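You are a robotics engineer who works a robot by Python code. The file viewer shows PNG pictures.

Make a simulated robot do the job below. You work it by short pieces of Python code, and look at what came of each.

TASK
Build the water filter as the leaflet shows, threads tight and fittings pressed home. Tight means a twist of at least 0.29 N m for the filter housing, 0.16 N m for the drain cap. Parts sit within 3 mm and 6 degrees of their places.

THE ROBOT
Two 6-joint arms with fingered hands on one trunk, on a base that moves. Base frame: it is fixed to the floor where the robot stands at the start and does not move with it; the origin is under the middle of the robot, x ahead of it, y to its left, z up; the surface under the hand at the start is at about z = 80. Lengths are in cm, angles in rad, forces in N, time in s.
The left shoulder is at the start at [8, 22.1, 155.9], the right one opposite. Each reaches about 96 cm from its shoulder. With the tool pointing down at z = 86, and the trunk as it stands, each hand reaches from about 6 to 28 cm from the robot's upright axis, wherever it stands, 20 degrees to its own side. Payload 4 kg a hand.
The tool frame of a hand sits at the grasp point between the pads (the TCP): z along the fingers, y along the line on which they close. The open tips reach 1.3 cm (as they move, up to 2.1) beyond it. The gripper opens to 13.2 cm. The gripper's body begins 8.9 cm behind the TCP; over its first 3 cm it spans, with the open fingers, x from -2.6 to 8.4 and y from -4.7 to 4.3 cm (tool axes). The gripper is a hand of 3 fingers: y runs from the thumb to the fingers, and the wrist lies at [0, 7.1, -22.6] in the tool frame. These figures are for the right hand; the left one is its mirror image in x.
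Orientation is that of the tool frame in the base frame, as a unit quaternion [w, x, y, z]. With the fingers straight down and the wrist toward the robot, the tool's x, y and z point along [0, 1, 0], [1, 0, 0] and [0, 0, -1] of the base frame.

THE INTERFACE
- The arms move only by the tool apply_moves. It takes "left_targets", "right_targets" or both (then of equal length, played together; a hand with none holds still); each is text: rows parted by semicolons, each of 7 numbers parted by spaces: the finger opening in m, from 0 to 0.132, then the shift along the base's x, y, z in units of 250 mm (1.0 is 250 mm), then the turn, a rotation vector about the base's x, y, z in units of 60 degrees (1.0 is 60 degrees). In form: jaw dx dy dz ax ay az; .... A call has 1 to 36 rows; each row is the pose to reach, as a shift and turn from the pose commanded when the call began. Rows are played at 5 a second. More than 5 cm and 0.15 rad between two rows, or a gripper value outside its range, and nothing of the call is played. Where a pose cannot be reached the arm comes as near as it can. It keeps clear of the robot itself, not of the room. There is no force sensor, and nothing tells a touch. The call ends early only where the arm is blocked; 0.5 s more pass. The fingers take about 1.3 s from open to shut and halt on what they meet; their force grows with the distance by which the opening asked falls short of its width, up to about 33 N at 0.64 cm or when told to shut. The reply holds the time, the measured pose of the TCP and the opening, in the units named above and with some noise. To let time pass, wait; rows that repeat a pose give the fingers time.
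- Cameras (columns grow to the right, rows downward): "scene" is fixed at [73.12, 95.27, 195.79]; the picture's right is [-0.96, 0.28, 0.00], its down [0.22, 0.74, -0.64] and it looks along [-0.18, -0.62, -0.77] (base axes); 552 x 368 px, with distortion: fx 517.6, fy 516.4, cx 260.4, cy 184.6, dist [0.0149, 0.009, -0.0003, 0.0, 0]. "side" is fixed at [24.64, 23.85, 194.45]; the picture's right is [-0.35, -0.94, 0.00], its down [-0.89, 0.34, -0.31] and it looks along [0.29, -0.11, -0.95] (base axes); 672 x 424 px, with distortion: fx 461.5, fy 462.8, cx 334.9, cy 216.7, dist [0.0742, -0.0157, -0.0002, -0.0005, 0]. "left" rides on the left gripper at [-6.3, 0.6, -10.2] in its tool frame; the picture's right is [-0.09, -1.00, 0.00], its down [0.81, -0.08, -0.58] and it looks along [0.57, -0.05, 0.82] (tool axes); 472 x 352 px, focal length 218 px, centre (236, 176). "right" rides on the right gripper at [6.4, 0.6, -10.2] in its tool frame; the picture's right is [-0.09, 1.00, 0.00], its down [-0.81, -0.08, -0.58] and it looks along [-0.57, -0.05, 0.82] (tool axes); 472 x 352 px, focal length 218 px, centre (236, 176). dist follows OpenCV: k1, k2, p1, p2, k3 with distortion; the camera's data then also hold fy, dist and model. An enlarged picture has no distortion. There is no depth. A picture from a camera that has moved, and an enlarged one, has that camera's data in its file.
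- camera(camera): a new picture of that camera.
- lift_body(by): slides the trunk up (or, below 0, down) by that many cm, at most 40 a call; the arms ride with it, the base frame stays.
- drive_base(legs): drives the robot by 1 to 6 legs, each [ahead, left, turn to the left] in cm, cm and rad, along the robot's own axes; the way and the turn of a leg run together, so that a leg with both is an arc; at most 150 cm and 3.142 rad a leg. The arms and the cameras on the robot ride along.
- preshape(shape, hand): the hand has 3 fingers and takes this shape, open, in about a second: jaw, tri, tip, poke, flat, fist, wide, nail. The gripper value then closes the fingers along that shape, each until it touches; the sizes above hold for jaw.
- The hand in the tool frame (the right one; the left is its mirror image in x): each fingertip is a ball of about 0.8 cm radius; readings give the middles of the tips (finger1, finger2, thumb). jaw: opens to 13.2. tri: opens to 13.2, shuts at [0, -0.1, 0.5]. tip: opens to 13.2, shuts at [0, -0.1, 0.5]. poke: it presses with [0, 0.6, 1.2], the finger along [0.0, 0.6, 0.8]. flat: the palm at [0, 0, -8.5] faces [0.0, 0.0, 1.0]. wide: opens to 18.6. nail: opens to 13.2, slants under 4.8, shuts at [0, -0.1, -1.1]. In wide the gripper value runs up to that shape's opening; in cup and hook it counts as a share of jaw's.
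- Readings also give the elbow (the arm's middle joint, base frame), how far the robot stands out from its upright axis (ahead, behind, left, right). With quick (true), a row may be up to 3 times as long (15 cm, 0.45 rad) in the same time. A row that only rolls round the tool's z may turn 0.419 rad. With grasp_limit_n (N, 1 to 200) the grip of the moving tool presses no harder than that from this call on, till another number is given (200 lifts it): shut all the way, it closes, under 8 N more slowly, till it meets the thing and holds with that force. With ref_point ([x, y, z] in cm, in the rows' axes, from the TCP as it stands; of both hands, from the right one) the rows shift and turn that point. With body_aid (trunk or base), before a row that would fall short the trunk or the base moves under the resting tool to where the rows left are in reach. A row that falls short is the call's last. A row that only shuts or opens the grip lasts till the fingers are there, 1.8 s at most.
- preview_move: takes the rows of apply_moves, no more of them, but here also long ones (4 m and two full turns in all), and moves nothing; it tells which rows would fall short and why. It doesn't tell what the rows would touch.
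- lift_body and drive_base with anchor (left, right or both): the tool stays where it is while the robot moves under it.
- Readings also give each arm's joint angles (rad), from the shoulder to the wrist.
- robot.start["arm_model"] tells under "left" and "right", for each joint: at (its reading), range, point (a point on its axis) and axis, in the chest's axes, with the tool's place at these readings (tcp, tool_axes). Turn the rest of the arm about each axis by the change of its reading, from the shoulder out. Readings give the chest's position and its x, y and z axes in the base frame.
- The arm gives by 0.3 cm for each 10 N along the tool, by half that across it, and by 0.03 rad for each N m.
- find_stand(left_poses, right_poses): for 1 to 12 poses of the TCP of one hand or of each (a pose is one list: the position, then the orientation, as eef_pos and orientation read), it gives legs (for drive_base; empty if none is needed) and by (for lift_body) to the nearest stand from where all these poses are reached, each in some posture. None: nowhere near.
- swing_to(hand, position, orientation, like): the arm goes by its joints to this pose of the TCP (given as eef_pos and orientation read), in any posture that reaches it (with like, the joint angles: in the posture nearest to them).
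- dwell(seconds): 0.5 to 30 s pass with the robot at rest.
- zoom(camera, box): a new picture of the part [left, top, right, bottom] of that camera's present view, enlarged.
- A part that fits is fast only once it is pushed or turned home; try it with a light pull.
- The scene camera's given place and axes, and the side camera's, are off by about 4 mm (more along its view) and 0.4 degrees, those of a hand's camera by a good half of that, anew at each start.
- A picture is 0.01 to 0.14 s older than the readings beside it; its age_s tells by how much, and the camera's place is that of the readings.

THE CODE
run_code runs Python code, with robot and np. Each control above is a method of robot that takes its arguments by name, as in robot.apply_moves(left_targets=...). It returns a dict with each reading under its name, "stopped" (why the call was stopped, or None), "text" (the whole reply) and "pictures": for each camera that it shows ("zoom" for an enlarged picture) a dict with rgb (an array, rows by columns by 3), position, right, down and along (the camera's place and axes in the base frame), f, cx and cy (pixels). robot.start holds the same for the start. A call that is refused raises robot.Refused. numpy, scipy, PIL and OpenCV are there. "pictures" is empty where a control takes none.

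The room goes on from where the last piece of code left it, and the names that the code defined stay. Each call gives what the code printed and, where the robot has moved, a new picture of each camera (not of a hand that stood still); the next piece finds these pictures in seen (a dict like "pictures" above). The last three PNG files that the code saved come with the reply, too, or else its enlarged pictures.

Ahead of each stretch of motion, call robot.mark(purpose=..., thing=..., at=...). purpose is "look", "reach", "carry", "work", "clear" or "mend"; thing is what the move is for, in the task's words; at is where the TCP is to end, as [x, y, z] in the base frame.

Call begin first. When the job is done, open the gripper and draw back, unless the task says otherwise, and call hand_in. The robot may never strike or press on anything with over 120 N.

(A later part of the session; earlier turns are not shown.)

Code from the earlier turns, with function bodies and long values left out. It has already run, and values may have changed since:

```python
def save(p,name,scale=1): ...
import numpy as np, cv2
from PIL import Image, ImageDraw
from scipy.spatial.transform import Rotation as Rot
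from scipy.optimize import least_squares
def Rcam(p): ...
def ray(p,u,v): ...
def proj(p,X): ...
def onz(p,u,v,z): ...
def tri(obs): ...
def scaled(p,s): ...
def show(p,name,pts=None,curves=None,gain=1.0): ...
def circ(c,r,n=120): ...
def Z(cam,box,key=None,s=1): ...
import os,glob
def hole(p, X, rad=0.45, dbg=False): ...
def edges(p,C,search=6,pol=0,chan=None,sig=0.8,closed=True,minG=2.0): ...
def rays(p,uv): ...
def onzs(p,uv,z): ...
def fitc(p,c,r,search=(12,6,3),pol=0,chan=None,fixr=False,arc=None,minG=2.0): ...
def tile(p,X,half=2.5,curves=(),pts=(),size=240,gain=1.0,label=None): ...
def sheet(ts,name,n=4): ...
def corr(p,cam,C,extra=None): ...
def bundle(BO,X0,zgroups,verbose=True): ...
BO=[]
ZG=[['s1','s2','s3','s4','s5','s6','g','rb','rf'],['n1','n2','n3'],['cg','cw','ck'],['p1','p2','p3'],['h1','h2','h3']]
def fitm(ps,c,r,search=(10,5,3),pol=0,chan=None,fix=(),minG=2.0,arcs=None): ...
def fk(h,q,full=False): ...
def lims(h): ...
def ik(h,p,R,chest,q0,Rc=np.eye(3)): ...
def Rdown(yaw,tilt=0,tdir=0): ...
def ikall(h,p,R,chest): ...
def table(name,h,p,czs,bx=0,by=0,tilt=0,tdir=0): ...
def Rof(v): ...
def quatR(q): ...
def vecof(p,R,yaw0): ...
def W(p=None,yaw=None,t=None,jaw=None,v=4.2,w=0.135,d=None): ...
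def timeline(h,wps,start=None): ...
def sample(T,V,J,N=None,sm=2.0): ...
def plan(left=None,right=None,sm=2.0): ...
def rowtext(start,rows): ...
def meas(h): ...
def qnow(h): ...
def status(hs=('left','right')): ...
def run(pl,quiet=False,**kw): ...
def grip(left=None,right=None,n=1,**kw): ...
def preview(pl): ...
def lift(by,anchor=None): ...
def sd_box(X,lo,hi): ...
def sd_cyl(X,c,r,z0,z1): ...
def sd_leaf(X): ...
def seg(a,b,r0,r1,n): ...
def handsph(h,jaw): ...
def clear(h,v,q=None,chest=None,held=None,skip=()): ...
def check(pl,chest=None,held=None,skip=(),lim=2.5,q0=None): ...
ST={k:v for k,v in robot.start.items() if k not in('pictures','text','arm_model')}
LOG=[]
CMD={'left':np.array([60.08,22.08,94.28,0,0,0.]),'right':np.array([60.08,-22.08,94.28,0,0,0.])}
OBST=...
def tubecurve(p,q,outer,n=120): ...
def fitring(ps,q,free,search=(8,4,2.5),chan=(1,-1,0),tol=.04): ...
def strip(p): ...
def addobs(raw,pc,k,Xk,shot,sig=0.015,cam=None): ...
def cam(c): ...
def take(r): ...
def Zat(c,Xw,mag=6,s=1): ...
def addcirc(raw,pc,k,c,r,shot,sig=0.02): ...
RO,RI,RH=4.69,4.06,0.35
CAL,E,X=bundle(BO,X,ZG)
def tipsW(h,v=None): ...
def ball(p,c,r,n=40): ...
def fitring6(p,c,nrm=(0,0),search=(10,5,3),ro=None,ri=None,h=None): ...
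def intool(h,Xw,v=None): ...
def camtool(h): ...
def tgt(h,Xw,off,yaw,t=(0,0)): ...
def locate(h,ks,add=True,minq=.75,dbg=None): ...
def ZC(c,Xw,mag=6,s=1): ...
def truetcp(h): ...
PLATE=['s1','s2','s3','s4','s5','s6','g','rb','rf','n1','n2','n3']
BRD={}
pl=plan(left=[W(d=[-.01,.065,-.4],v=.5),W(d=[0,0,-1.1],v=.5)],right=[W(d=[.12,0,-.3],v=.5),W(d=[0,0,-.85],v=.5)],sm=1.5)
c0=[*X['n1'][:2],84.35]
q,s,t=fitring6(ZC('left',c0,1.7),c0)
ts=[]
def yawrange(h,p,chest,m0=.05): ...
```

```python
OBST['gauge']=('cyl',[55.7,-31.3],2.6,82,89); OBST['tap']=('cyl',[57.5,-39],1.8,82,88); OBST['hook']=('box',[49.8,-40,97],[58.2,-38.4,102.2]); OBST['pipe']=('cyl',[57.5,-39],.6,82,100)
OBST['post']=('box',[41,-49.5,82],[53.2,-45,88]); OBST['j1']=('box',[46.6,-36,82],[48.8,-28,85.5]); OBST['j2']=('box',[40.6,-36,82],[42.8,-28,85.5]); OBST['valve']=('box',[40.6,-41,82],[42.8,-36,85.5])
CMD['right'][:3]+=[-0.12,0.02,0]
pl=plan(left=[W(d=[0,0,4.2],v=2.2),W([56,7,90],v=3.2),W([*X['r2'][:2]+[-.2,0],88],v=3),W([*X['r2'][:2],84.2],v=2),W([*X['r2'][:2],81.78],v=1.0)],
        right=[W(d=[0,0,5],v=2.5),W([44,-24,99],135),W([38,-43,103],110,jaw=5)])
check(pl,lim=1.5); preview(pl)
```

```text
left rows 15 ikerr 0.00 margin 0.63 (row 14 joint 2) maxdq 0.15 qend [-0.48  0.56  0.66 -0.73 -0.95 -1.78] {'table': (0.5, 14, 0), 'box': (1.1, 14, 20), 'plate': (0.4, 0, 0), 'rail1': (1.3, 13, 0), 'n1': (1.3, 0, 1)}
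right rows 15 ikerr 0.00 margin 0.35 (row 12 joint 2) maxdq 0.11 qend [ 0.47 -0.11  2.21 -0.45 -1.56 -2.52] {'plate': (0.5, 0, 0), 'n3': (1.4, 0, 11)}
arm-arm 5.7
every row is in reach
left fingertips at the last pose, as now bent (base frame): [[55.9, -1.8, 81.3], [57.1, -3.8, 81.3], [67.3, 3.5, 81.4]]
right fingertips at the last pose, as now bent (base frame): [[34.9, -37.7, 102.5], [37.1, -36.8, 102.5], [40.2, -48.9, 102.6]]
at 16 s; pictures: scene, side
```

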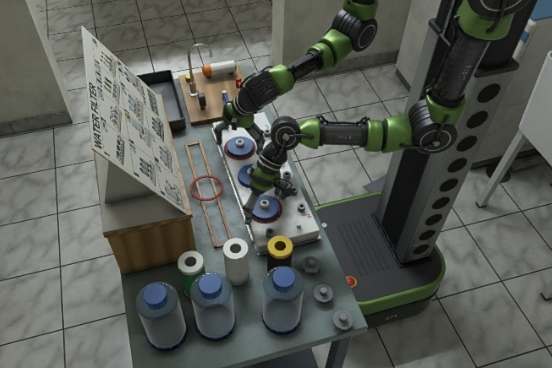

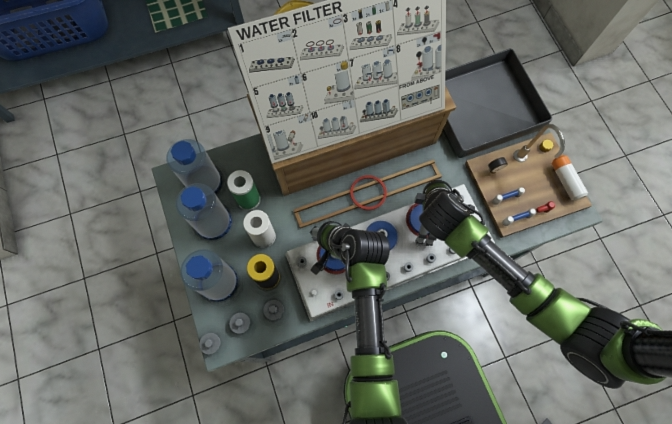

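```python
robot.mark(purpose='reach',thing='middle O-ring',at=[62,0.3,81.8])
run(pl)
grip(left=8.4,grasp_limit_n=7)
p=ZC('left',X['r2'],1.7); q,s,t=fitring6(p,X['r2']); print(q[:3],np.degrees(q[3:]),s,'in tool',intool('left',q[:3],np.r_[truetcp('left'),CMD['left'][3:]])); sheet([t],'a.png')
assert 8.5<ST['left_grip_width']<9.1 and s>.6 and np.abs(q[3:]).max()<.04
off=intool('left',q[:3],np.r_[truetcp('left'),CMD['left'][3:]])
a=tgt('left',[*X['n2'][:2],86.45],off,-150)
pl=plan(left=[W(d=[0,0,2.5],v=1.3),W(d=[-1,0,4.8],v=3),W([*a[:2]+[.5,0],89.2],v=3.2),W(a,v=1.5)])
robot.mark(purpose='carry',thing='middle O-ring',at=[49,2.3,85.4])
run(pl)
locate('left',PLATE); c0=[*X['n2'][:2],86.45]
p=ZC('left',c0,1.7); q,s,t=fitring6(p,c0); print(q[:3],np.degrees(q[3:]),s,'off seat',q[:3]-X['n2'],'tcp-cmd',truetcp('left')-CMD['left'][:3])
```

```text
left cmd [  61.96    0.3    81.78 -150.      0.      0.  ] err [-0.15 -0.01  0.03  0.16  0.    0.  ] grip 10.72 q [-0.49  0.53  0.73 -0.72 -0.98 -1.8 ]
right cmd [ 38. -43. 103. 110.   0.   0.] err [-0.08  0.09 -0.1   0.15  0.09  0.13] grip 5.07 q [ 0.48 -0.11  2.23 -0.45 -1.56 -2.53]
t 20.4 chest [0.3, -0.16, 148.85]
left cmd [  61.96    0.3    81.78 -150.      0.      0.  ] err [-0.11  0.01  0.03  0.16  0.    0.  ] grip 8.65 q [-0.49  0.53  0.73 -0.72 -0.98 -1.8 ]
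t 21.8 chest [0.3, -0.17, 148.85]
[61.78  0.28 81.56] [ 0.24 -0.34] 0.82 in tool [0.09 0.25 0.27]
left cmd [  49.19    2.55   86.72 -150.      0.      0.  ] err [-0.2   0.03  0.37 -0.    0.11  0.2 ] grip 8.58 q [-0.58  0.1   1.52 -0.64 -1.31 -1.96]
t 24.4 chest [0.31, -0.14, 148.96]
left fix on ['s4', 'rb', 'n2', 'n3'] shift [0.2  0.17 0.03] turn [-0.04 -0.1   0.06] res 0.014
[48.96  2.47 86.91] [-1.78 -1.02] 0.61 off seat [-0.06  0.13 -0.03] tcp-cmd [-0.01  0.11  0.28]
at 24 s; pictures: scene, right, left, side, a.png
```

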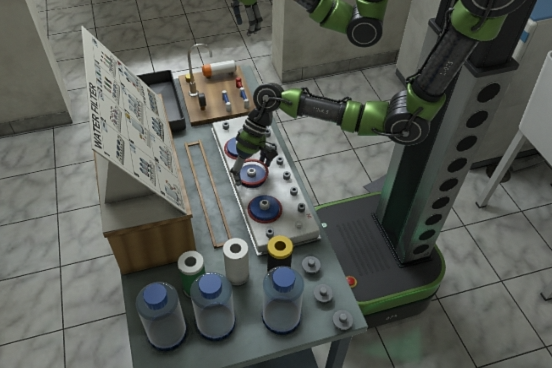

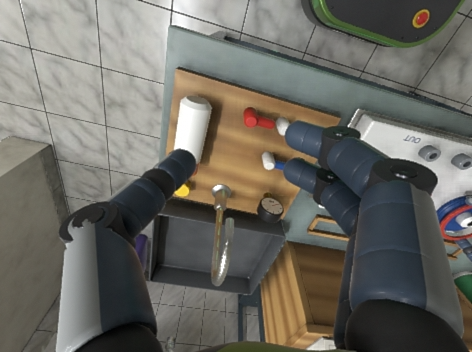

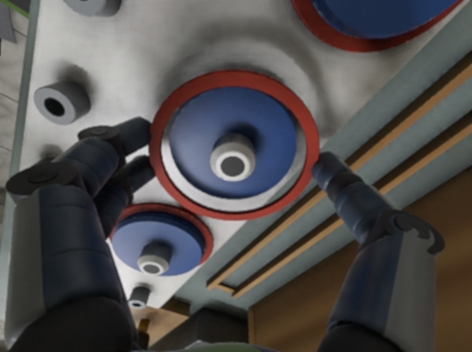

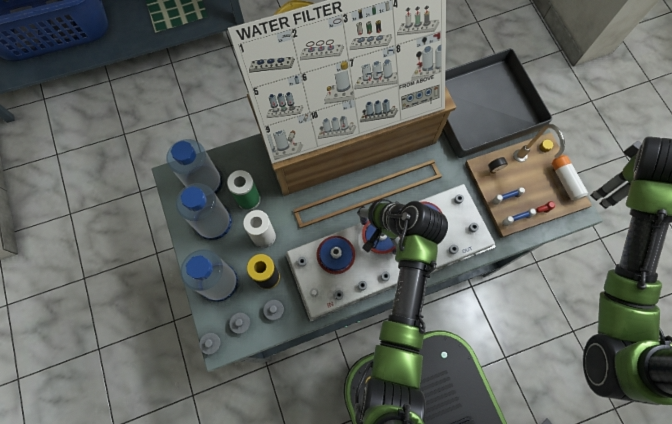

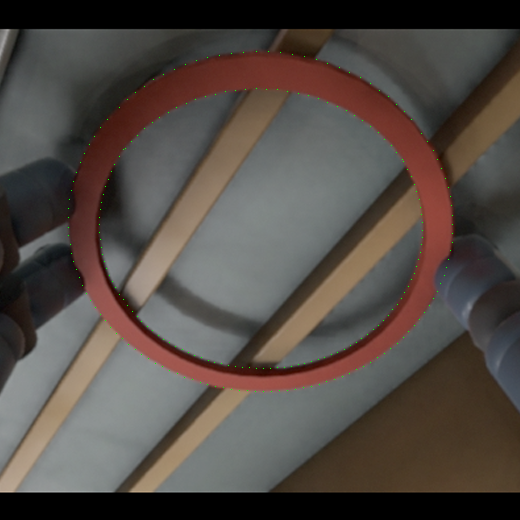

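```python
q,s,t=fitring6(p,q[:3],q[3:],search=(5,3,2.5)); print(q[:3]-X['n2'],np.degrees(q[3:]),s); sheet([t],'a.png')
ps=ZC('scene',q[:3]); q2,s2,t2=fitring6(ps,q[:3],q[3:],search=(3,2.5)); print('scene',q2[:3]-X['n2'],np.degrees(q2[3:]),s2)
d=X['n2']-q[:3]; dz=85.47-truetcp('left')[2]; print(d,dz)
assert np.abs(d[:2]).max()<.25
pl=plan(left=[W(d=[d[0],d[1],-.4],v=.5),W(d=[0,0,dz+.4],v=.5)],sm=1.5)
run(pl)
robot.mark(purpose='clear',thing='middle O-ring',at=[49,2.3,85.4])
grip(left=10.8)
locate('left',PLATE); c0=[*X['n2'][:2],84.35]
q,s,t=fitring6(ZC('left',c0,1.7),c0); print(q[:3]-c0,np.degrees(q[3:]),s)
sheet([t,tile(ZC('scene',c0),c0,6,[circ(c0,RO)],size=520,gain=1.5)],'b.png')
```

```text
[-0.06  0.13 -0.01] [-1.54 -1.08] 0.62
scene [0.31 1.22 1.25] [-1.88 -0.17] 0.48
[ 0.06 -0.13  0.01] -1.5326416262433895
left cmd [  49.25    2.42   85.19 -150.      0.      0.  ] err [-0.14  0.15  0.23 -0.   -0.14  0.21] grip 8.59 q [-0.58  0.1   1.46 -0.64 -1.28 -1.94]
t 26.2 chest [0.27, -0.13, 148.97]
left cmd [  49.25    2.42   85.19 -150.      0.      0.  ] err [-0.16 -0.02  0.11 -0.   -0.14  0.21] grip 10.92 q [-0.58  0.1   1.46 -0.64 -1.28 -1.93]
t 27.9 chest [0.26, -0.14, 148.97]
left fix on ['s4', 'n2', 'n3'] shift [ 0.09  0.18 -0.05] turn [ 0.1  -0.02  0.06] res 0.015
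[ 0.07 -0.02 -0.01] [-0.01 -0.51] 0.52
at 28 s; pictures: scene, left, side, a.png, b.png
```

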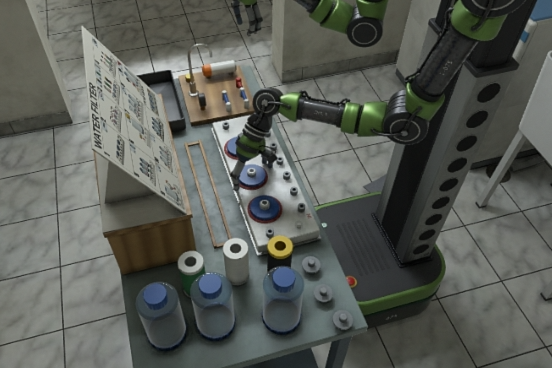

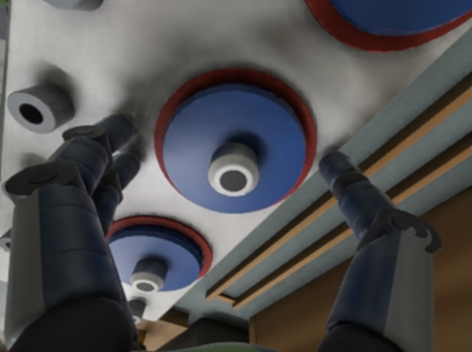

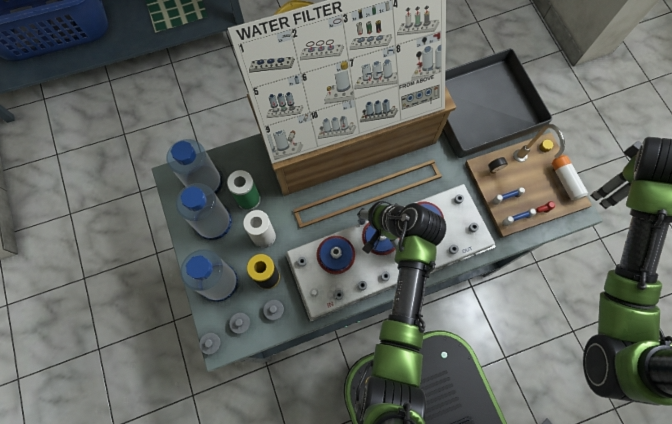

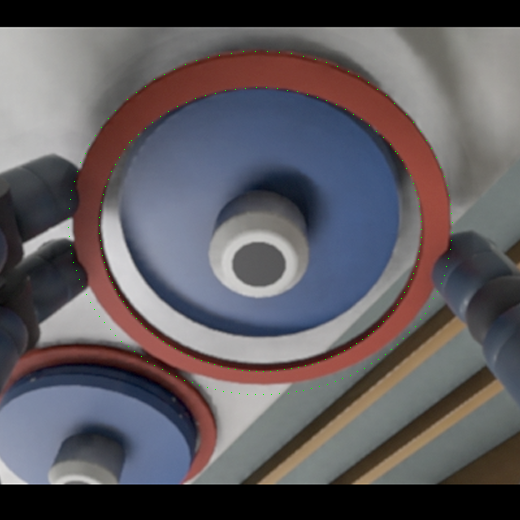

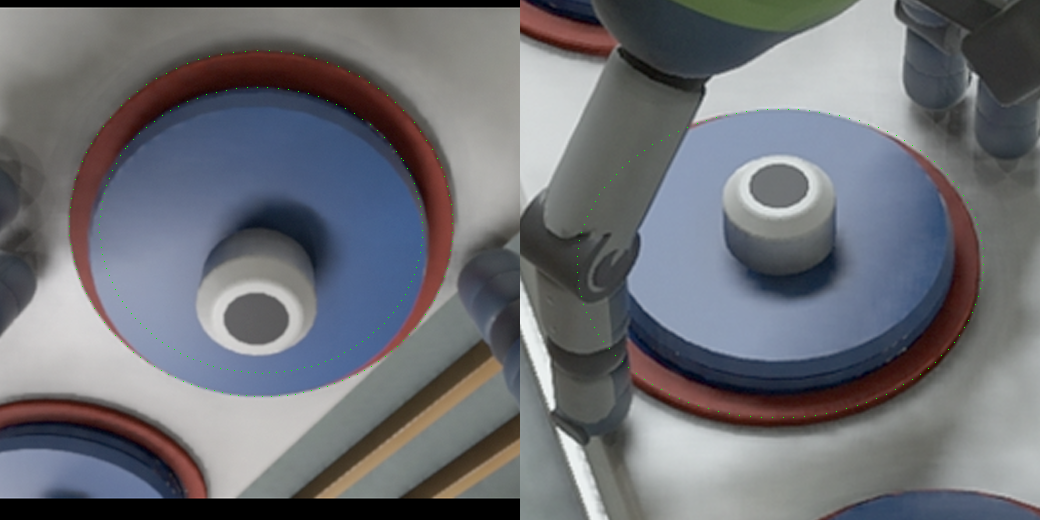

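```python
CAL,E,X=bundle(BO,X,ZG); EX={}
for k in('ck','cw','cg','n1','n2','n3','p1','h3'): print(k,X[k])
ps=[ZC('side',X['ck']),ZC('scene',X['ck'])]
print(fitm(ps,X['ck'],2.95,search=(5,3,2),fix=('x','y','z')))
ts=[]
for k in('ck','cw','cg'):
    c0=X[k]-[0,0,6.2]
    for c in('side','scene'): ts.append(tile(ZC(c,c0,4),c0,8,[circ(X[k],3),circ([*X[k][:2],80],3)],size=380,gain=1.5))
sheet(ts,'a.png',3)
a=tgt('left',[*X['ck'][:2],X['ck'][2]],[0.0,0.1,-1.6],-135)
pl=plan(left=[W(d=[0,0,4],v=2.2),W([49.5,20,97.5],-140,jaw=8.2),W([*a[:2],97],-135,v=3.2),W([*a[:2],94.5],v=2),W(a,v=1.3)])
check(pl,lim=2)
```

```text
rms 0.005191148262970977 worst [('left', 'r2', 'left1', 0.025), ('side', 'r2', 'side0', 0.024), ('scene', 'r1', 'scene0', 0.018), ('left', 'r1', 'left1', 0.018)]
side [0.09 0.13 0.18] [ 0.01  0.03 -0.16]
scene [-0.19 -0.08 -0.16] [-0.13 -0.12  0.02]
left [ 0.06 -0.02  0.03] [-0.02 -0.23  0.  ]
right [-0.21 -0.04 -0.14] [-0.09  0.02  0.03]
sd of first point cg [0.05 0.05 0.13]
ck [50.14 31.89 92.47]
cw [60.45 29.59 92.47]
cg [71.36 30.19 92.47]
n1 [48.71 14.32 86.96]
n2 [48.95  2.35 86.96]
n3 [49.18 -9.61 86.97]
p1 [41.86 32.88 81.77]
h3 [53.17 43.49 98.86]
(array([50.14, 31.89, 92.47,  2.94]), 0.5)
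left rows 17 ikerr 0.00 margin 0.50 (row 11 joint 5) maxdq 0.09 qend [ 0.13 -0.01  1.75 -0.44 -1.18 -2.44] {'plate': (0.3, 0, 0), 'ck': (1.0, 16, 2), 'n2': (1.2, 0, 11)}
arm-arm 24.1
at 28 s; pictures: a.png
```

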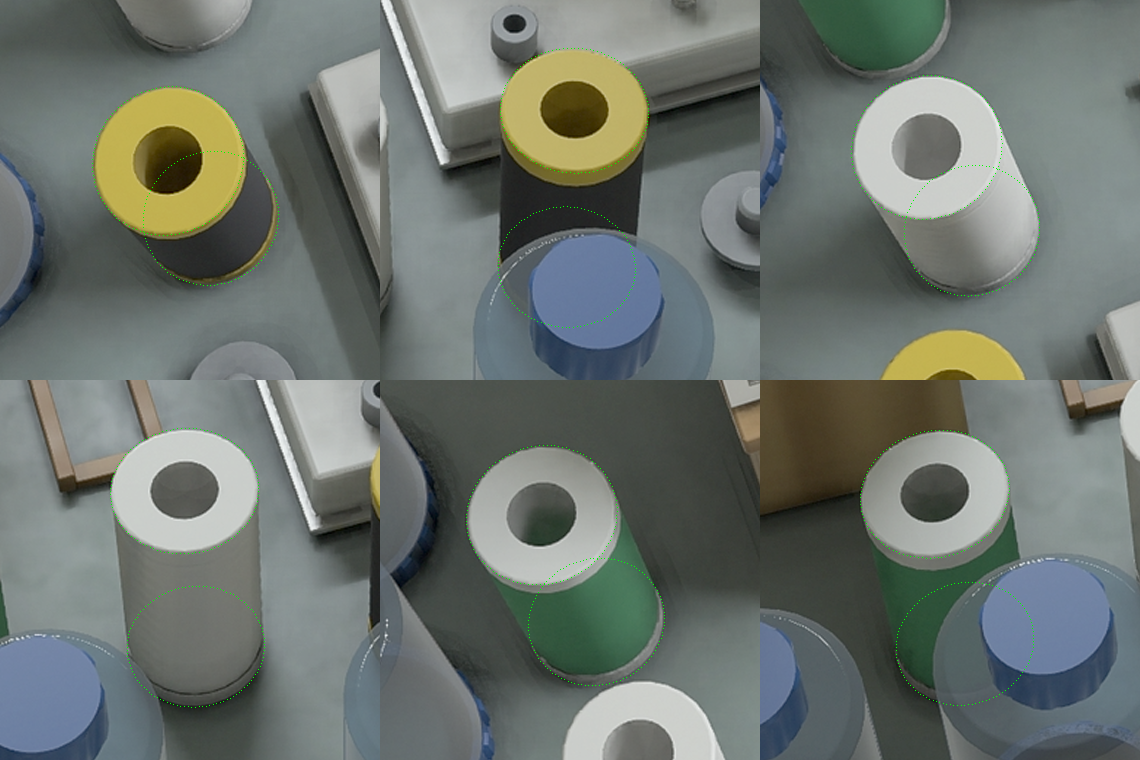

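```python
CMD['left'][:3]+=[-0.05,0.05,0.15]
pl=plan(left=[W(d=[0,0,4],v=2.2),W([49.5,20,97.5],-140,jaw=8.2),W([*a[:2],97],-135,v=3.2),W([*a[:2],94.5],v=2),W(a,v=1.3)])
robot.mark(purpose='reach',thing='black cartridge',at=list(a))
run(pl)
locate('left',['ck','cw','g','n1','n2','s1','s2'],add=False); print('tcp-cmd',truetcp('left')-CMD['left'][:3])
grip(left=4.8,grasp_limit_n=18); print(ST['left_fingertips'])
```

```text
left cmd [  50.21   31.96   90.87 -135.      0.      0.  ] err [-0.16 -0.07  0.05 -0.03  0.11 -0.04] grip 8.48 q [ 0.13 -0.02  1.77 -0.44 -1.19 -2.44]
t 32.4 chest [0.25, 0.01, 148.74]
left fix on ['cw'] shift [-0.02 -0.08  0.03] turn [-0.02 -0.03  0.02] res 0.002
tcp-cmd [-0.08 -0.07  0.09]
left cmd [  50.21   31.96   90.87 -135.      0.      0.  ] err [-0.18 -0.09  0.03 -0.03  0.11 -0.04] grip 4.84 q [ 0.13 -0.02  1.77 -0.44 -1.19 -2.44]
t 34.5 chest [0.25, 0.0, 148.74]
[[-1.22, 3.22, 0.49], [1.25, 3.27, 0.58], [0.02, -3.37, 0.45]]
at 35 s; pictures: scene, left, side, 251_zoom.png, 252_zoom.png, 253_zoom.png
```

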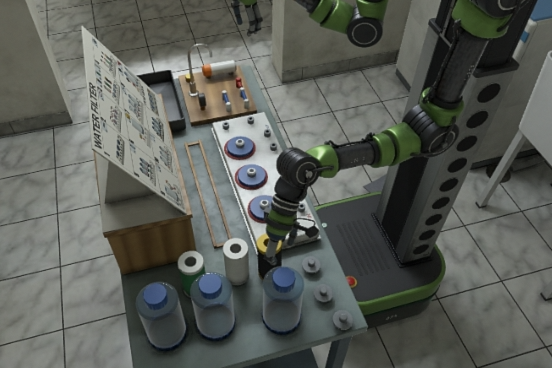

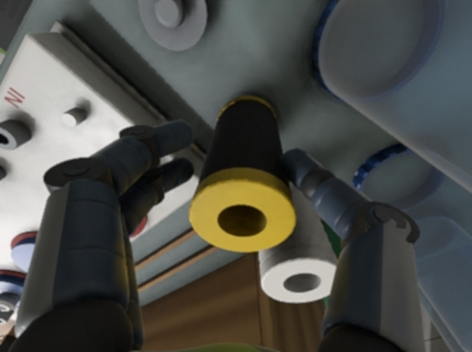

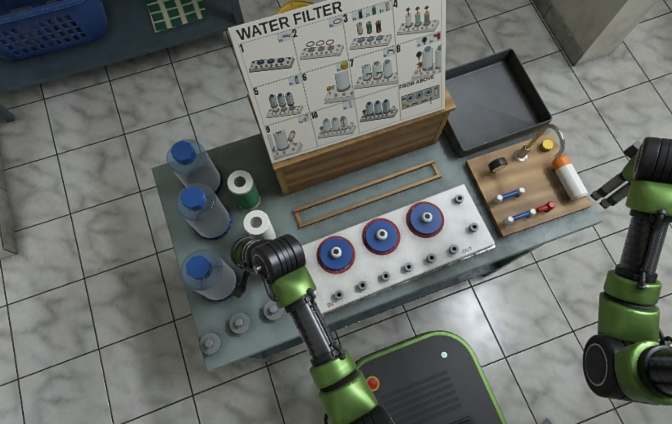

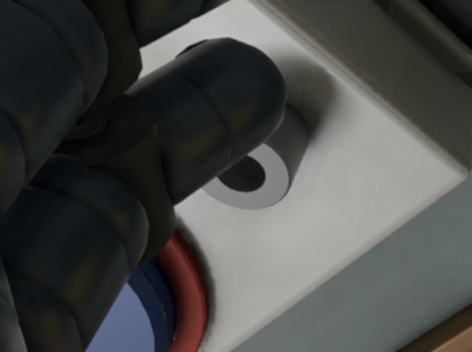

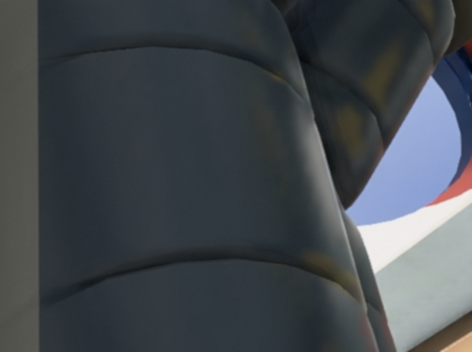

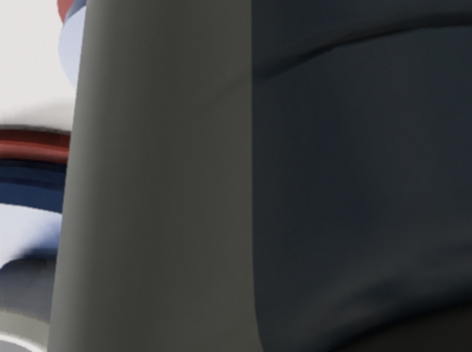

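```python
T=tipsW('left',CMD['left'])
p=corr(scaled(Z('left',[100,60,400,284]),2),'left',CAL)
cur=[circ(X['ck'],3),circ(X['ck'],1.39),circ([*X['ck'][:2],80],3),circ(X['cw'],3),circ(X['cw'],1.39)]+[ball(p,t,.8) for t in T]
show(p,'a.png',curves=cur,gain=1.5)
p=ZC('scene',X['ck']-[0,0,2],6,s=2); show(p,'b.png',curves=cur[:5]+[ball(p,t,.8) for t in T],gain=1.5)
print(LOG[-1])
```

```text
clock: 34.5
left_eef_pos: [50.03, 31.87, 90.9]
left_orientation: [-0.001, 0.924, -0.383, 0.0]
left_grip_width: 4.84
left_shape: jaw
left_fingertips: [[-1.22, 3.22, 0.49], [1.25, 3.27, 0.58], [0.02, -3.37, 0.45]]
left_joint angles: [0.129, -0.023, 0.0, 1.768, -0.438, -1.192, -2.438]
left_elbow: [11.04, 22.51, 111.5]
right_eef_pos: [37.9, -42.83, 103.04]
right_orientation: [-0.001, -0.175, 0.985, 0.001]
right_grip_width: 5.07
right_shape: jaw
right_fingertips: [[1.24, 3.2, 0.44], [-1.23, 3.3, 0.53], [0.06, -3.5, 0.4]]
right_joint angles: [0.48, -0.112, 0.0, 2.225, -0.449, -1.56, -2.527]
right_elbow: [7.68, -21.89, 110.87]
left joints allow a turn about the tool's z of: [0.349, -1.396]
trunk travel left (down, up): [-74.1, 9.9]
robot x, y, heading: [-0.04, -0.17, -0.003]
stands out: [55.9, 29.0, 38.4, 50.0]
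chest position: [0.25, 0.0, 148.74]
chest axes: [[1.0, 0.0, -0.0016], [0.0, 1.0, 0.0001], [0.0016, -0.0001, 1.0]]
at 35 s; pictures: a.png, b.png
```

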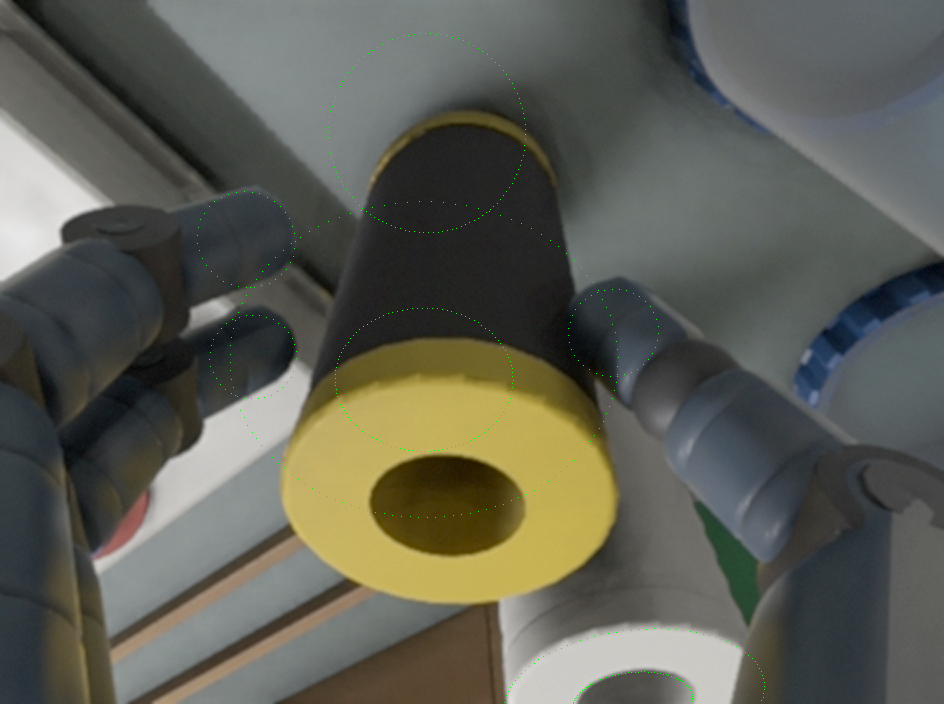

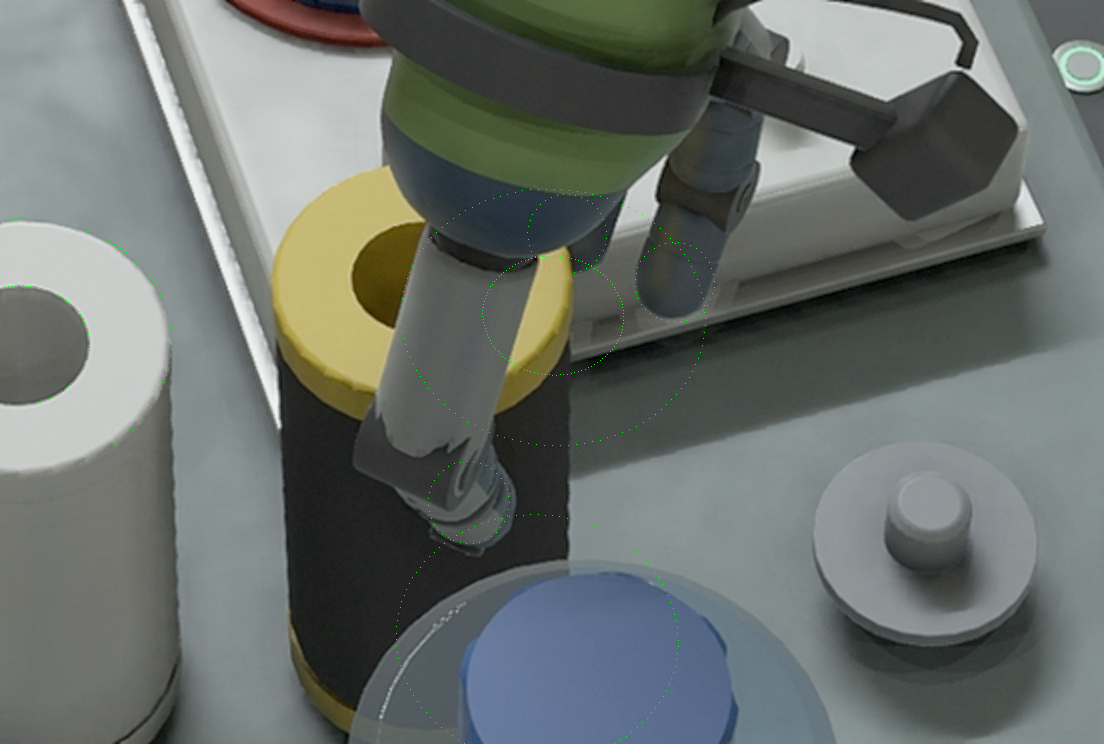

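```python
fs=sorted(glob.glob('*.png')); print(fs[-30:])
ims=[np.array(Image.open(f).convert('RGB').resize((472,352))) for f in fs if f[:3].isdigit() and 244<=int(f[:3])<=251]
sheet(ims,'a.png',3)
ps=[ZC('left',X['ck']+[2.5,-1.5,0],2.2),ZC('scene',X['ck']+[2.5,-1.5,0])]
c=onz(corr(cam('left'),'left',CAL),243,220,92.47); print(c)
q,s=fitm(ps[:1],c,1.39,search=(12,6,3),fix=('z',)); print(q,s); q,s=fitm(ps,q[:3],1.39,search=(4,3)); print(q,s, intool('left',q[:3],CMD['left']))
```

```text
['a.png', 'b.png', 'c.png']
Traceback (most recent call last):
  File "code36", line 4, in <module>
    sheet(ims,'a.png',3)
    ~~~~~^^^^^^^^^^^^^^^
ZeroDivisionError: integer modulo by zero
at 35 s; pictures: none, as the robot has not moved
```

```python
print(os.getcwd(), os.listdir('.'))
ps=[ZC('left',X['ck']+[2.5,-1.5,0],2.2),ZC('scene',X['ck']+[2.5,-1.5,0])]
c=onz(corr(cam('left'),'left',CAL),243,220,92.47); print(c)
q,s=fitm(ps[:1],c,1.39,search=(12,6,3),fix=('z',)); print(q,s); q,s=fitm(ps,q[:3],1.39,search=(4,3)); print(q,s, intool('left',q[:3],CMD['left']))
sheet([tile(p,q[:3]-[0,0,3],8,[circ(q[:3],1.39),circ(q[:3],3),circ([*q[:2],80],3)],size=520,gain=1.5) for p in [ZC('left',q[:3]-[0,0,3],1.5),ZC('scene',q[:3]-[0,0,3],5)]],'a.png')
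for t in LOG[-2:]: print([l for l in t.split('\n') if 'left_' in l or 'clock' in l])
```

```text
/workdir/runs/start0 ['now.json', '.link', 'lib3.py', '.new', 'a.png', 'lib4.py', '.mark', 'c.png', '.shown', 'lib6.py', 'lib.py', 'lib2.py', 'printed.txt', 'lib5.py', 'lib7.py', 'pics', 'b.png']
[52.47 30.55 92.47]
[52.55 30.43 92.47  1.34] 0.56
[52.5  30.41 92.49  1.35] 0.34 [ 2.71 -0.53 -1.62]
['clock: 32.4', 'left_eef_pos: [50.05, 31.89, 90.92]', 'left_orientation: [-0.001, 0.924, -0.383, 0.0]', 'left_grip_width: 8.48', 'left_shape: jaw', 'left_fingertips: [[-1.24, 5.03, 0.65], [1.18, 4.94, 0.52], [0.03, -5.04, 0.48]]', 'left_joint angles: [0.129, -0.023, 0.0, 1.768, -0.44, -1.19, -2.438]', 'left_elbow: [11.04, 22.51, 111.5]']
['clock: 34.5', 'left_eef_pos: [50.03, 31.87, 90.9]', 'left_orientation: [-0.001, 0.924, -0.383, 0.0]', 'left_grip_width: 4.84', 'left_shape: jaw', 'left_fingertips: [[-1.22, 3.22, 0.49], [1.25, 3.27, 0.58], [0.02, -3.37, 0.45]]', 'left_joint angles: [0.129, -0.023, 0.0, 1.768, -0.438, -1.192, -2.438]', 'left_elbow: [11.04, 22.51, 111.5]']
at 35 s; pictures: a.png
```

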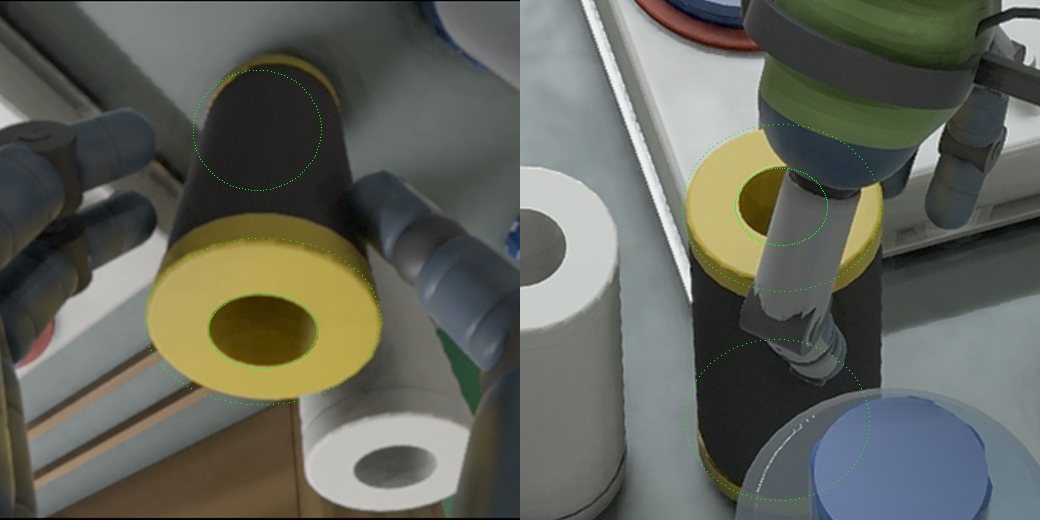

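```python
fs=sorted(glob.glob('pics/*')); print(fs[-24:])
ims=[]
for f in fs:
    b=os.path.basename(f)
    if b[:3].isdigit() and 244<=int(b[:3])<=251 and b.endswith('png'):
        im=np.array(Image.open(f).convert('RGB').resize((400,300))); cv2.putText(im,b,(3,14),0,.5,(255,255,0)); ims.append(im)
sheet(ims,'a.png',3)
```

```text
['pics/253_zoom.json', 'pics/253_zoom.png', 'pics/255_left.json', 'pics/255_left.png', 'pics/255_right.json', 'pics/255_right.png', 'pics/255_scene.json', 'pics/255_scene.png', 'pics/255_side.json', 'pics/255_side.png', 'pics/256_zoom.json', 'pics/256_zoom.png', 'pics/257_zoom.json', 'pics/257_zoom.png', 'pics/258_left.json', 'pics/258_left.png', 'pics/259_zoom.json', 'pics/259_zoom.png', 'pics/260_zoom.json', 'pics/260_zoom.png', 'pics/261_zoom.json', 'pics/261_zoom.png', 'pics/262_zoom.json', 'pics/262_zoom.png']
at 35 s; pictures: a.png
```

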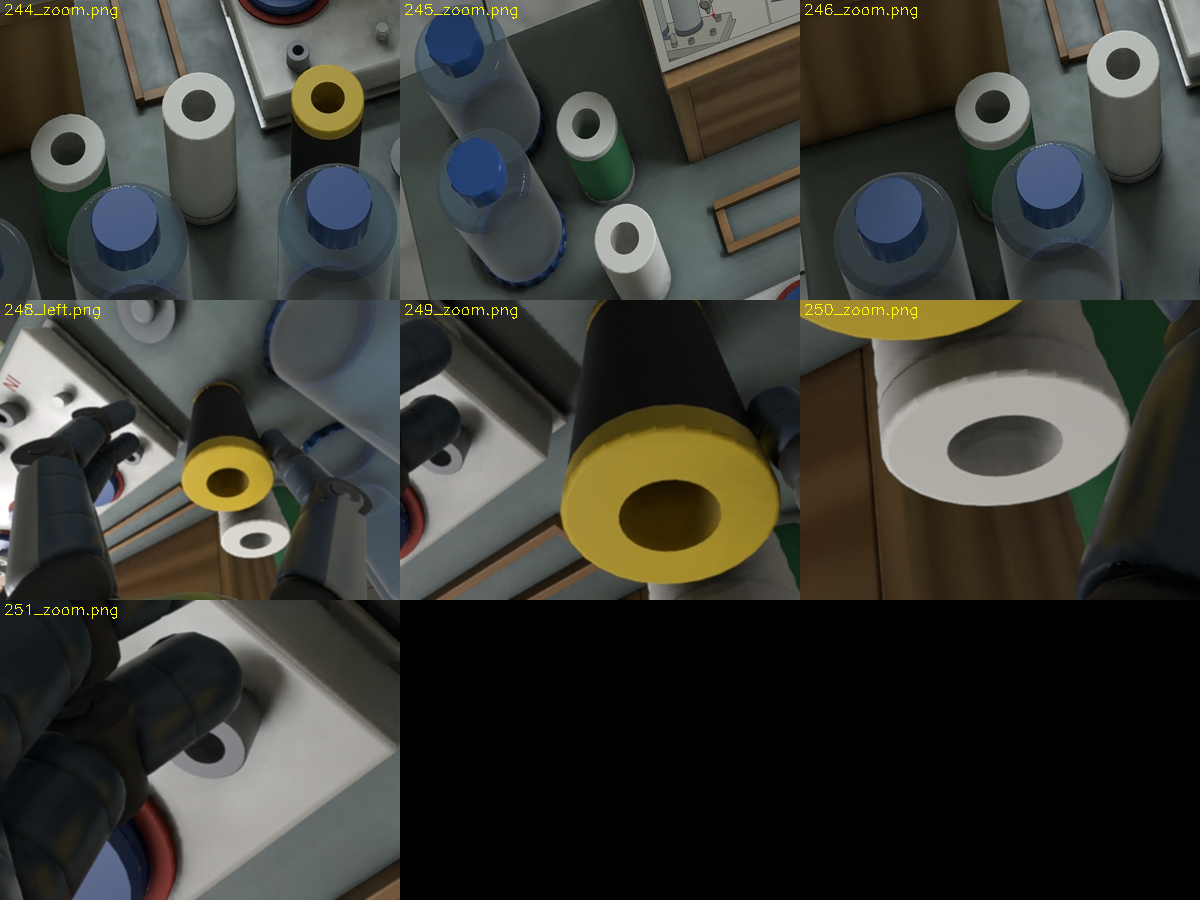

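```python
import json
def loadpic(n):
    f=[f for f in glob.glob('pics/%03d_*.png'%n)][0]; d=json.load(open(f[:-3]+'json')); d={k:(np.array(v) if isinstance(v,list) else v) for k,v in d.items()}; d['rgb']=np.array(Image.open(f).convert('RGB')); return d
lib8=r'''
def localp(p,c,Rr):
    pp=dict(p); pp['position']=Rr.T@(p['position']-c)
    for k in('right','down','along'): pp[k]=Rr.T@p[k]
    return pp
def silh(p,r,z0,z1,n=24):
    """the two outline lines of an upright cylinder round the local z axis"""
    o=p['position'][:2]; d=np.linalg.norm(o); a=np.arctan2(o[1],o[0]); b=np.arccos(r/d); z=np.linspace(z0,z1,n)
    return [np.c_[np.full(n,r*np.cos(a+s*b)),np.full(n,r*np.sin(a+s*b)),z] for s in(1,-1)]
def arc(p,r,z,side,n=40,cut=8):
    o=p['position'][:2]; d=np.linalg.norm(o); a=np.arctan2(o[1],o[0]); b=np.arccos(min(r/d,1)); cut=np.radians(cut)
    t=np.linspace(a-b+cut,a+b-cut,n) if side=='near' else np.linspace(a+b+cut,a+2*np.pi-b-cut,n)
    return np.c_[r*np.cos(t),r*np.sin(t),np.full(n,z)]
def fitbody(ps,model,c,rv=(0,0,0),free=(0,1,2,3,4),search=(.5,.25,.12,.07),minG=2.,prior=None):
    """pose of a rigid thing from edges. model(local picture) -> list of 3D curves in the thing's frame"""
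    q=np.r_[c,rv].astype(float); free=list(free); q0=q.copy()
    for s in search:
        E=[]; Rr=Rot.from_rotvec(q[3:]).as_matrix()
        for p in ps:
            pp=localp(p,q[:3],Rr); dep=np.linalg.norm(pp['position'])
            for ci,C in enumerate(model(pp)):
                uv,ok=edges(pp,C,max(2,s*p['f']/dep),0,closed=False,minG=minG); u0=proj(pp,C); t=np.gradient(u0,axis=0); n=np.c_[t[:,1],-t[:,0]]; n/=np.linalg.norm(n,axis=1)[:,None]
                E.append((p,C[ok],uv[ok],n[ok],dep/p['f'],len(C)))
        def f(v):
            w=q.copy(); w[free]=v; Rr=Rot.from_rotvec(w[3:]).as_matrix()
            o=[np.sum((proj(p,C@Rr.T+w[:3])-uv)*n,1)*k for p,C,uv,n,k,_ in E if len(C)]
            return np.concatenate(o+[((w-q0)/(np.array(prior) if prior is not None else 1e3)*.03)[free]])
        o=least_squares(f,q[free],loss='cauchy',f_scale=max(.025,s/6)); q[free]=o.x
    return q,round(float(np.sum(np.abs(o.fun[:-len(free)])<.04)/sum(e[-1] for e in E)),2)
def bodytile(p,model,q,half,size=480,at=(0,0,0),gain=1.5):
    pp=localp(p,q[:3],Rot.from_rotvec(q[3:]).as_matrix()); return tile(pp,np.array(at,float),half,model(pp),size=size,gain=gain)
def m_cart(p): return [circ([0,0,0],1.39,50),arc(p,2.97,-.05,'far'),arc(p,3.0,-12.45,'near')]+silh(p,RB,-1.5,-11,20)
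'''
open('lib8.py','w').write(lib8); exec(lib8); RB=2.9
ps=[ZC('side',X['cw']-[0,0,6],5),ZC('scene',X['cw']-[0,0,6],5)]
for RB in(2.8,2.85,2.9,2.95,3.0): print(RB,fitbody(ps,m_cart,X['cw'],search=(.1,.07),minG=1))
RB=2.9
c=np.array([52.5,30.4,92.5]); ps=[ZC('left',c-[0,0,3],1.6),ZC('scene',c-[0,0,5],5)]
q,s=fitbody(ps,m_cart,c,[.05,.02,0]); print(q[:3],np.degrees(q[3:]),s); ts=[bodytile(p,m_cart,q,8,at=(0,0,-4)) for p in ps]
p=corr(scaled(loadpic(248),2),'left',CAL); c=onz(p,2*268,2*214,92.5); q2,s=fitbody([p],m_cart,c,free=(0,1,3,4)); print(q2[:3],np.degrees(q2[3:]),s); ts.append(bodytile(p,m_cart,q2,8,at=(0,0,-4)))
sheet(ts,'a.png'); print(np.round(pl['left'],1))
```

```text
2.8 (array([60.45, 29.59, 92.46,  0.  , -0.  ,  0.  ]), 0.57)
2.85 (array([60.46, 29.59, 92.44, -0.01,  0.  ,  0.  ]), 0.61)
2.9 (array([60.46, 29.59, 92.44, -0.01,  0.  ,  0.  ]), 0.66)
2.95 (array([60.45, 29.6 , 92.46, -0.  ,  0.  ,  0.  ]), 0.75)
3.0 (array([60.45, 29.59, 92.46,  0.  , -0.  ,  0.  ]), 0.63)
[52.47 30.45 92.55] [3.42 0.53 0.  ] 0.52
[52.93 31.92 92.5 ] [ 0.73 -2.65  0.  ] 0.71
[[  49.2    2.5   85.7 -150.     0.     0.    10.8]
 [  49.2    2.5   87.3 -150.     0.     0.    10.8]
 [  49.2    3.3   89.3 -149.5    0.     0.     8.2]
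 [  49.3    6.3   91.1 -147.8    0.     0.     8.2]
 [  49.3    9.9   92.8 -145.8    0.     0.     8.2]
 [  49.4   13.5   94.5 -143.7    0.     0.     8.2]
 [  49.5   17.2   96.2 -141.6    0.     0.     8.2]
 [  49.6   20.6   97.3 -139.8    0.     0.     8.2]
 [  49.7   23.7   97.3 -138.5    0.     0.     8.2]
 [  49.9   26.7   97.2 -137.2    0.     0.     8.2]
 [  50.1   29.8   97.1 -135.9    0.     0.     8.2]
 [  50.2   31.7   96.3 -135.1    0.     0.     8.2]
 [  50.2   32.    94.7 -135.     0.     0.     8.2]
 [  50.2   32.    93.3 -135.     0.     0.     8.2]
 [  50.2   32.    92.  -135.     0.     0.     8.2]
 [  50.2   32.    91.1 -135.     0.     0.     8.2]
 [  50.2   32.    90.9 -135.     0.     0.     8.2]]
at 35 s; pictures: a.png
```

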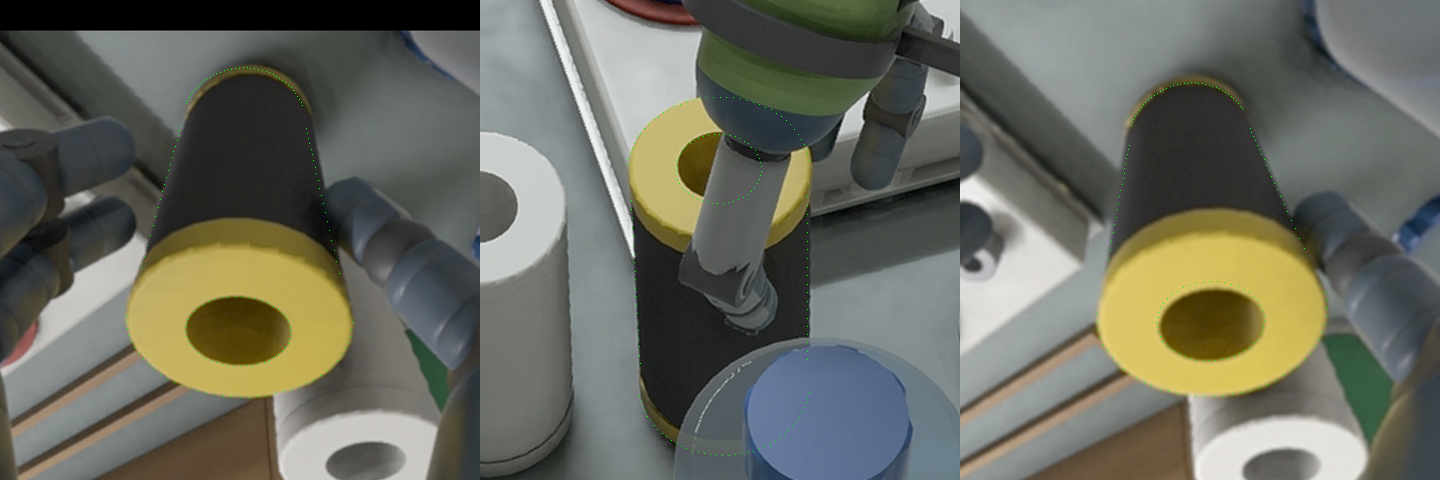

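```python
robot.mark(purpose='mend',thing='black cartridge',at=[52.4,31.2,90.9])
grip(left=9.6,grasp_limit_n=18)
RB=2.95
locate('left',['cw','g','s1'],add=False)
c=np.array([52.35,31.2,92.47]); ps=[ZC('left',c-[0,0,3],1.6),ZC('scene',c-[0,0,5],5)]
q,s=fitbody(ps,m_cart,c); print(q[:3],np.degrees(q[3:]),s,'tcp',truetcp('left')); sheet([bodytile(p,m_cart,q,8,at=(0,0,-4)) for p in ps],'a.png')
```

```text
left cmd [  50.21   31.96   90.87 -135.      0.      0.  ] err [-0.18 -0.11  0.04 -0.03  0.11 -0.04] grip 9.6 q [ 0.13 -0.02  1.77 -0.44 -1.19 -2.44]
t 35.5 chest [0.25, 0.0, 148.74]
left fix on ['cw', 'g'] shift [-0.02 -0.09  0.03] turn [-0.02 -0.04 -0.01] res 0.002
[52.6  31.27 92.43] [-0.07  0.01  0.  ] 0.72 tcp [50.14 31.84 90.95]
at 36 s; pictures: scene, left, side, a.png
```

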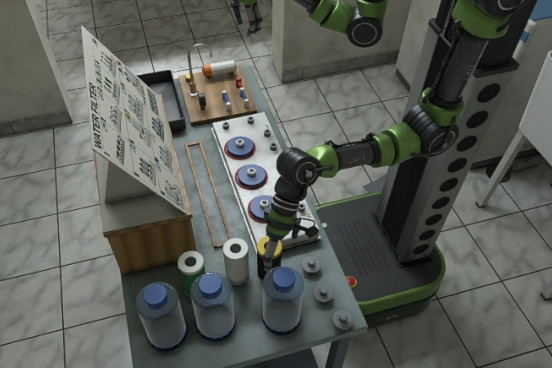

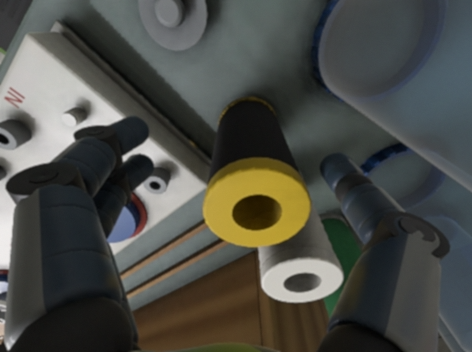

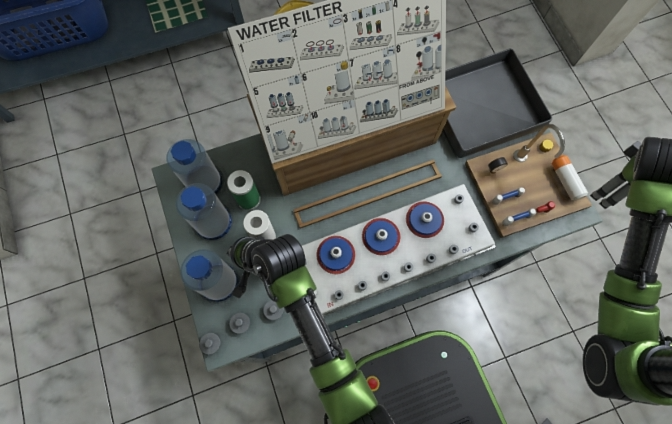

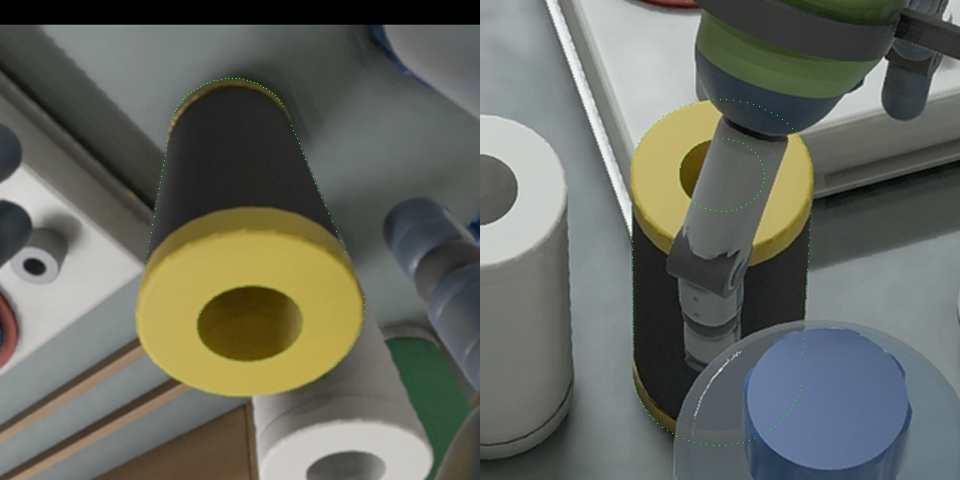

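```python
def sync(h,w=1.0):
    d=truetcp(h)-CMD[h][:3]; CMD[h][:3]+=w*d; return d
sync('left'); cK=q[:3].copy()
a=tgt('left',cK,[0.05,0.15,-1.6],-135)
run(plan(left=[W(a,v=.9)]))
locate('left',['cw','g','s1'],add=False)
ps=[ZC('left',cK-[0,0,3],1.6),ZC('scene',cK-[0,0,5],5)]; q,s=fitbody(ps,m_cart,cK); o=intool('left',q[:3],np.r_[truetcp('left'),CMD['left'][3:]]); print(q[:3],np.degrees(q[3:]),s,o)
assert np.abs(o[:2]).max()<.4
grip(left=4.8,grasp_limit_n=18); print(ST['left_fingertips'])
locate('left',['cw','g','s1'],add=False)
ps=[ZC('left',cK-[0,0,3],1.6),ZC('scene',cK-[0,0,5],5)]; q,s=fitbody(ps,m_cart,cK); o=intool('left',q[:3],np.r_[truetcp('left'),CMD['left'][3:]]); print(q[:3],np.degrees(q[3:]),s,o)
sheet([bodytile(p,m_cart,q,8,at=(0,0,-4)) for p in ps],'a.png')
```

```text
left cmd [  52.67   31.42   90.83 -135.      0.      0.  ] err [-0.07  0.13 -0.15 -0.03  0.11 -0.04] grip 9.7 q [ 0.11  0.04  1.69 -0.45 -1.19 -2.41]
t 36.9 chest [0.27, 0.0, 148.74]
left fix on ['cw'] shift [-0.08 -0.07 -0.07] turn [ 0.03 -0.04  0.01] res 0.002
[52.61 31.25 92.42] [-0.    0.11  0.  ] 0.62 [ 0.06  0.12 -1.65]
left cmd [  52.67   31.42   90.83 -135.      0.      0.  ] err [-0.04  0.13 -0.15 -0.03  0.11 -0.04] grip 5.16 q [ 0.11  0.04  1.69 -0.45 -1.19 -2.41]
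t 38.4 chest [0.28, 0.01, 148.74]
[[-1.19, 3.42, 0.58], [1.17, 3.4, 0.49], [0.12, -3.28, 0.34]]
left fix on ['cw'] shift [-0.08 -0.07 -0.06] turn [ 0.02 -0.03  0.01] res 0.002
[52.59 31.2  92.43] [0.24 0.03 0.  ] 0.65 [ 0.06  0.2  -1.65]
at 38 s; pictures: scene, left, side, a.png
```

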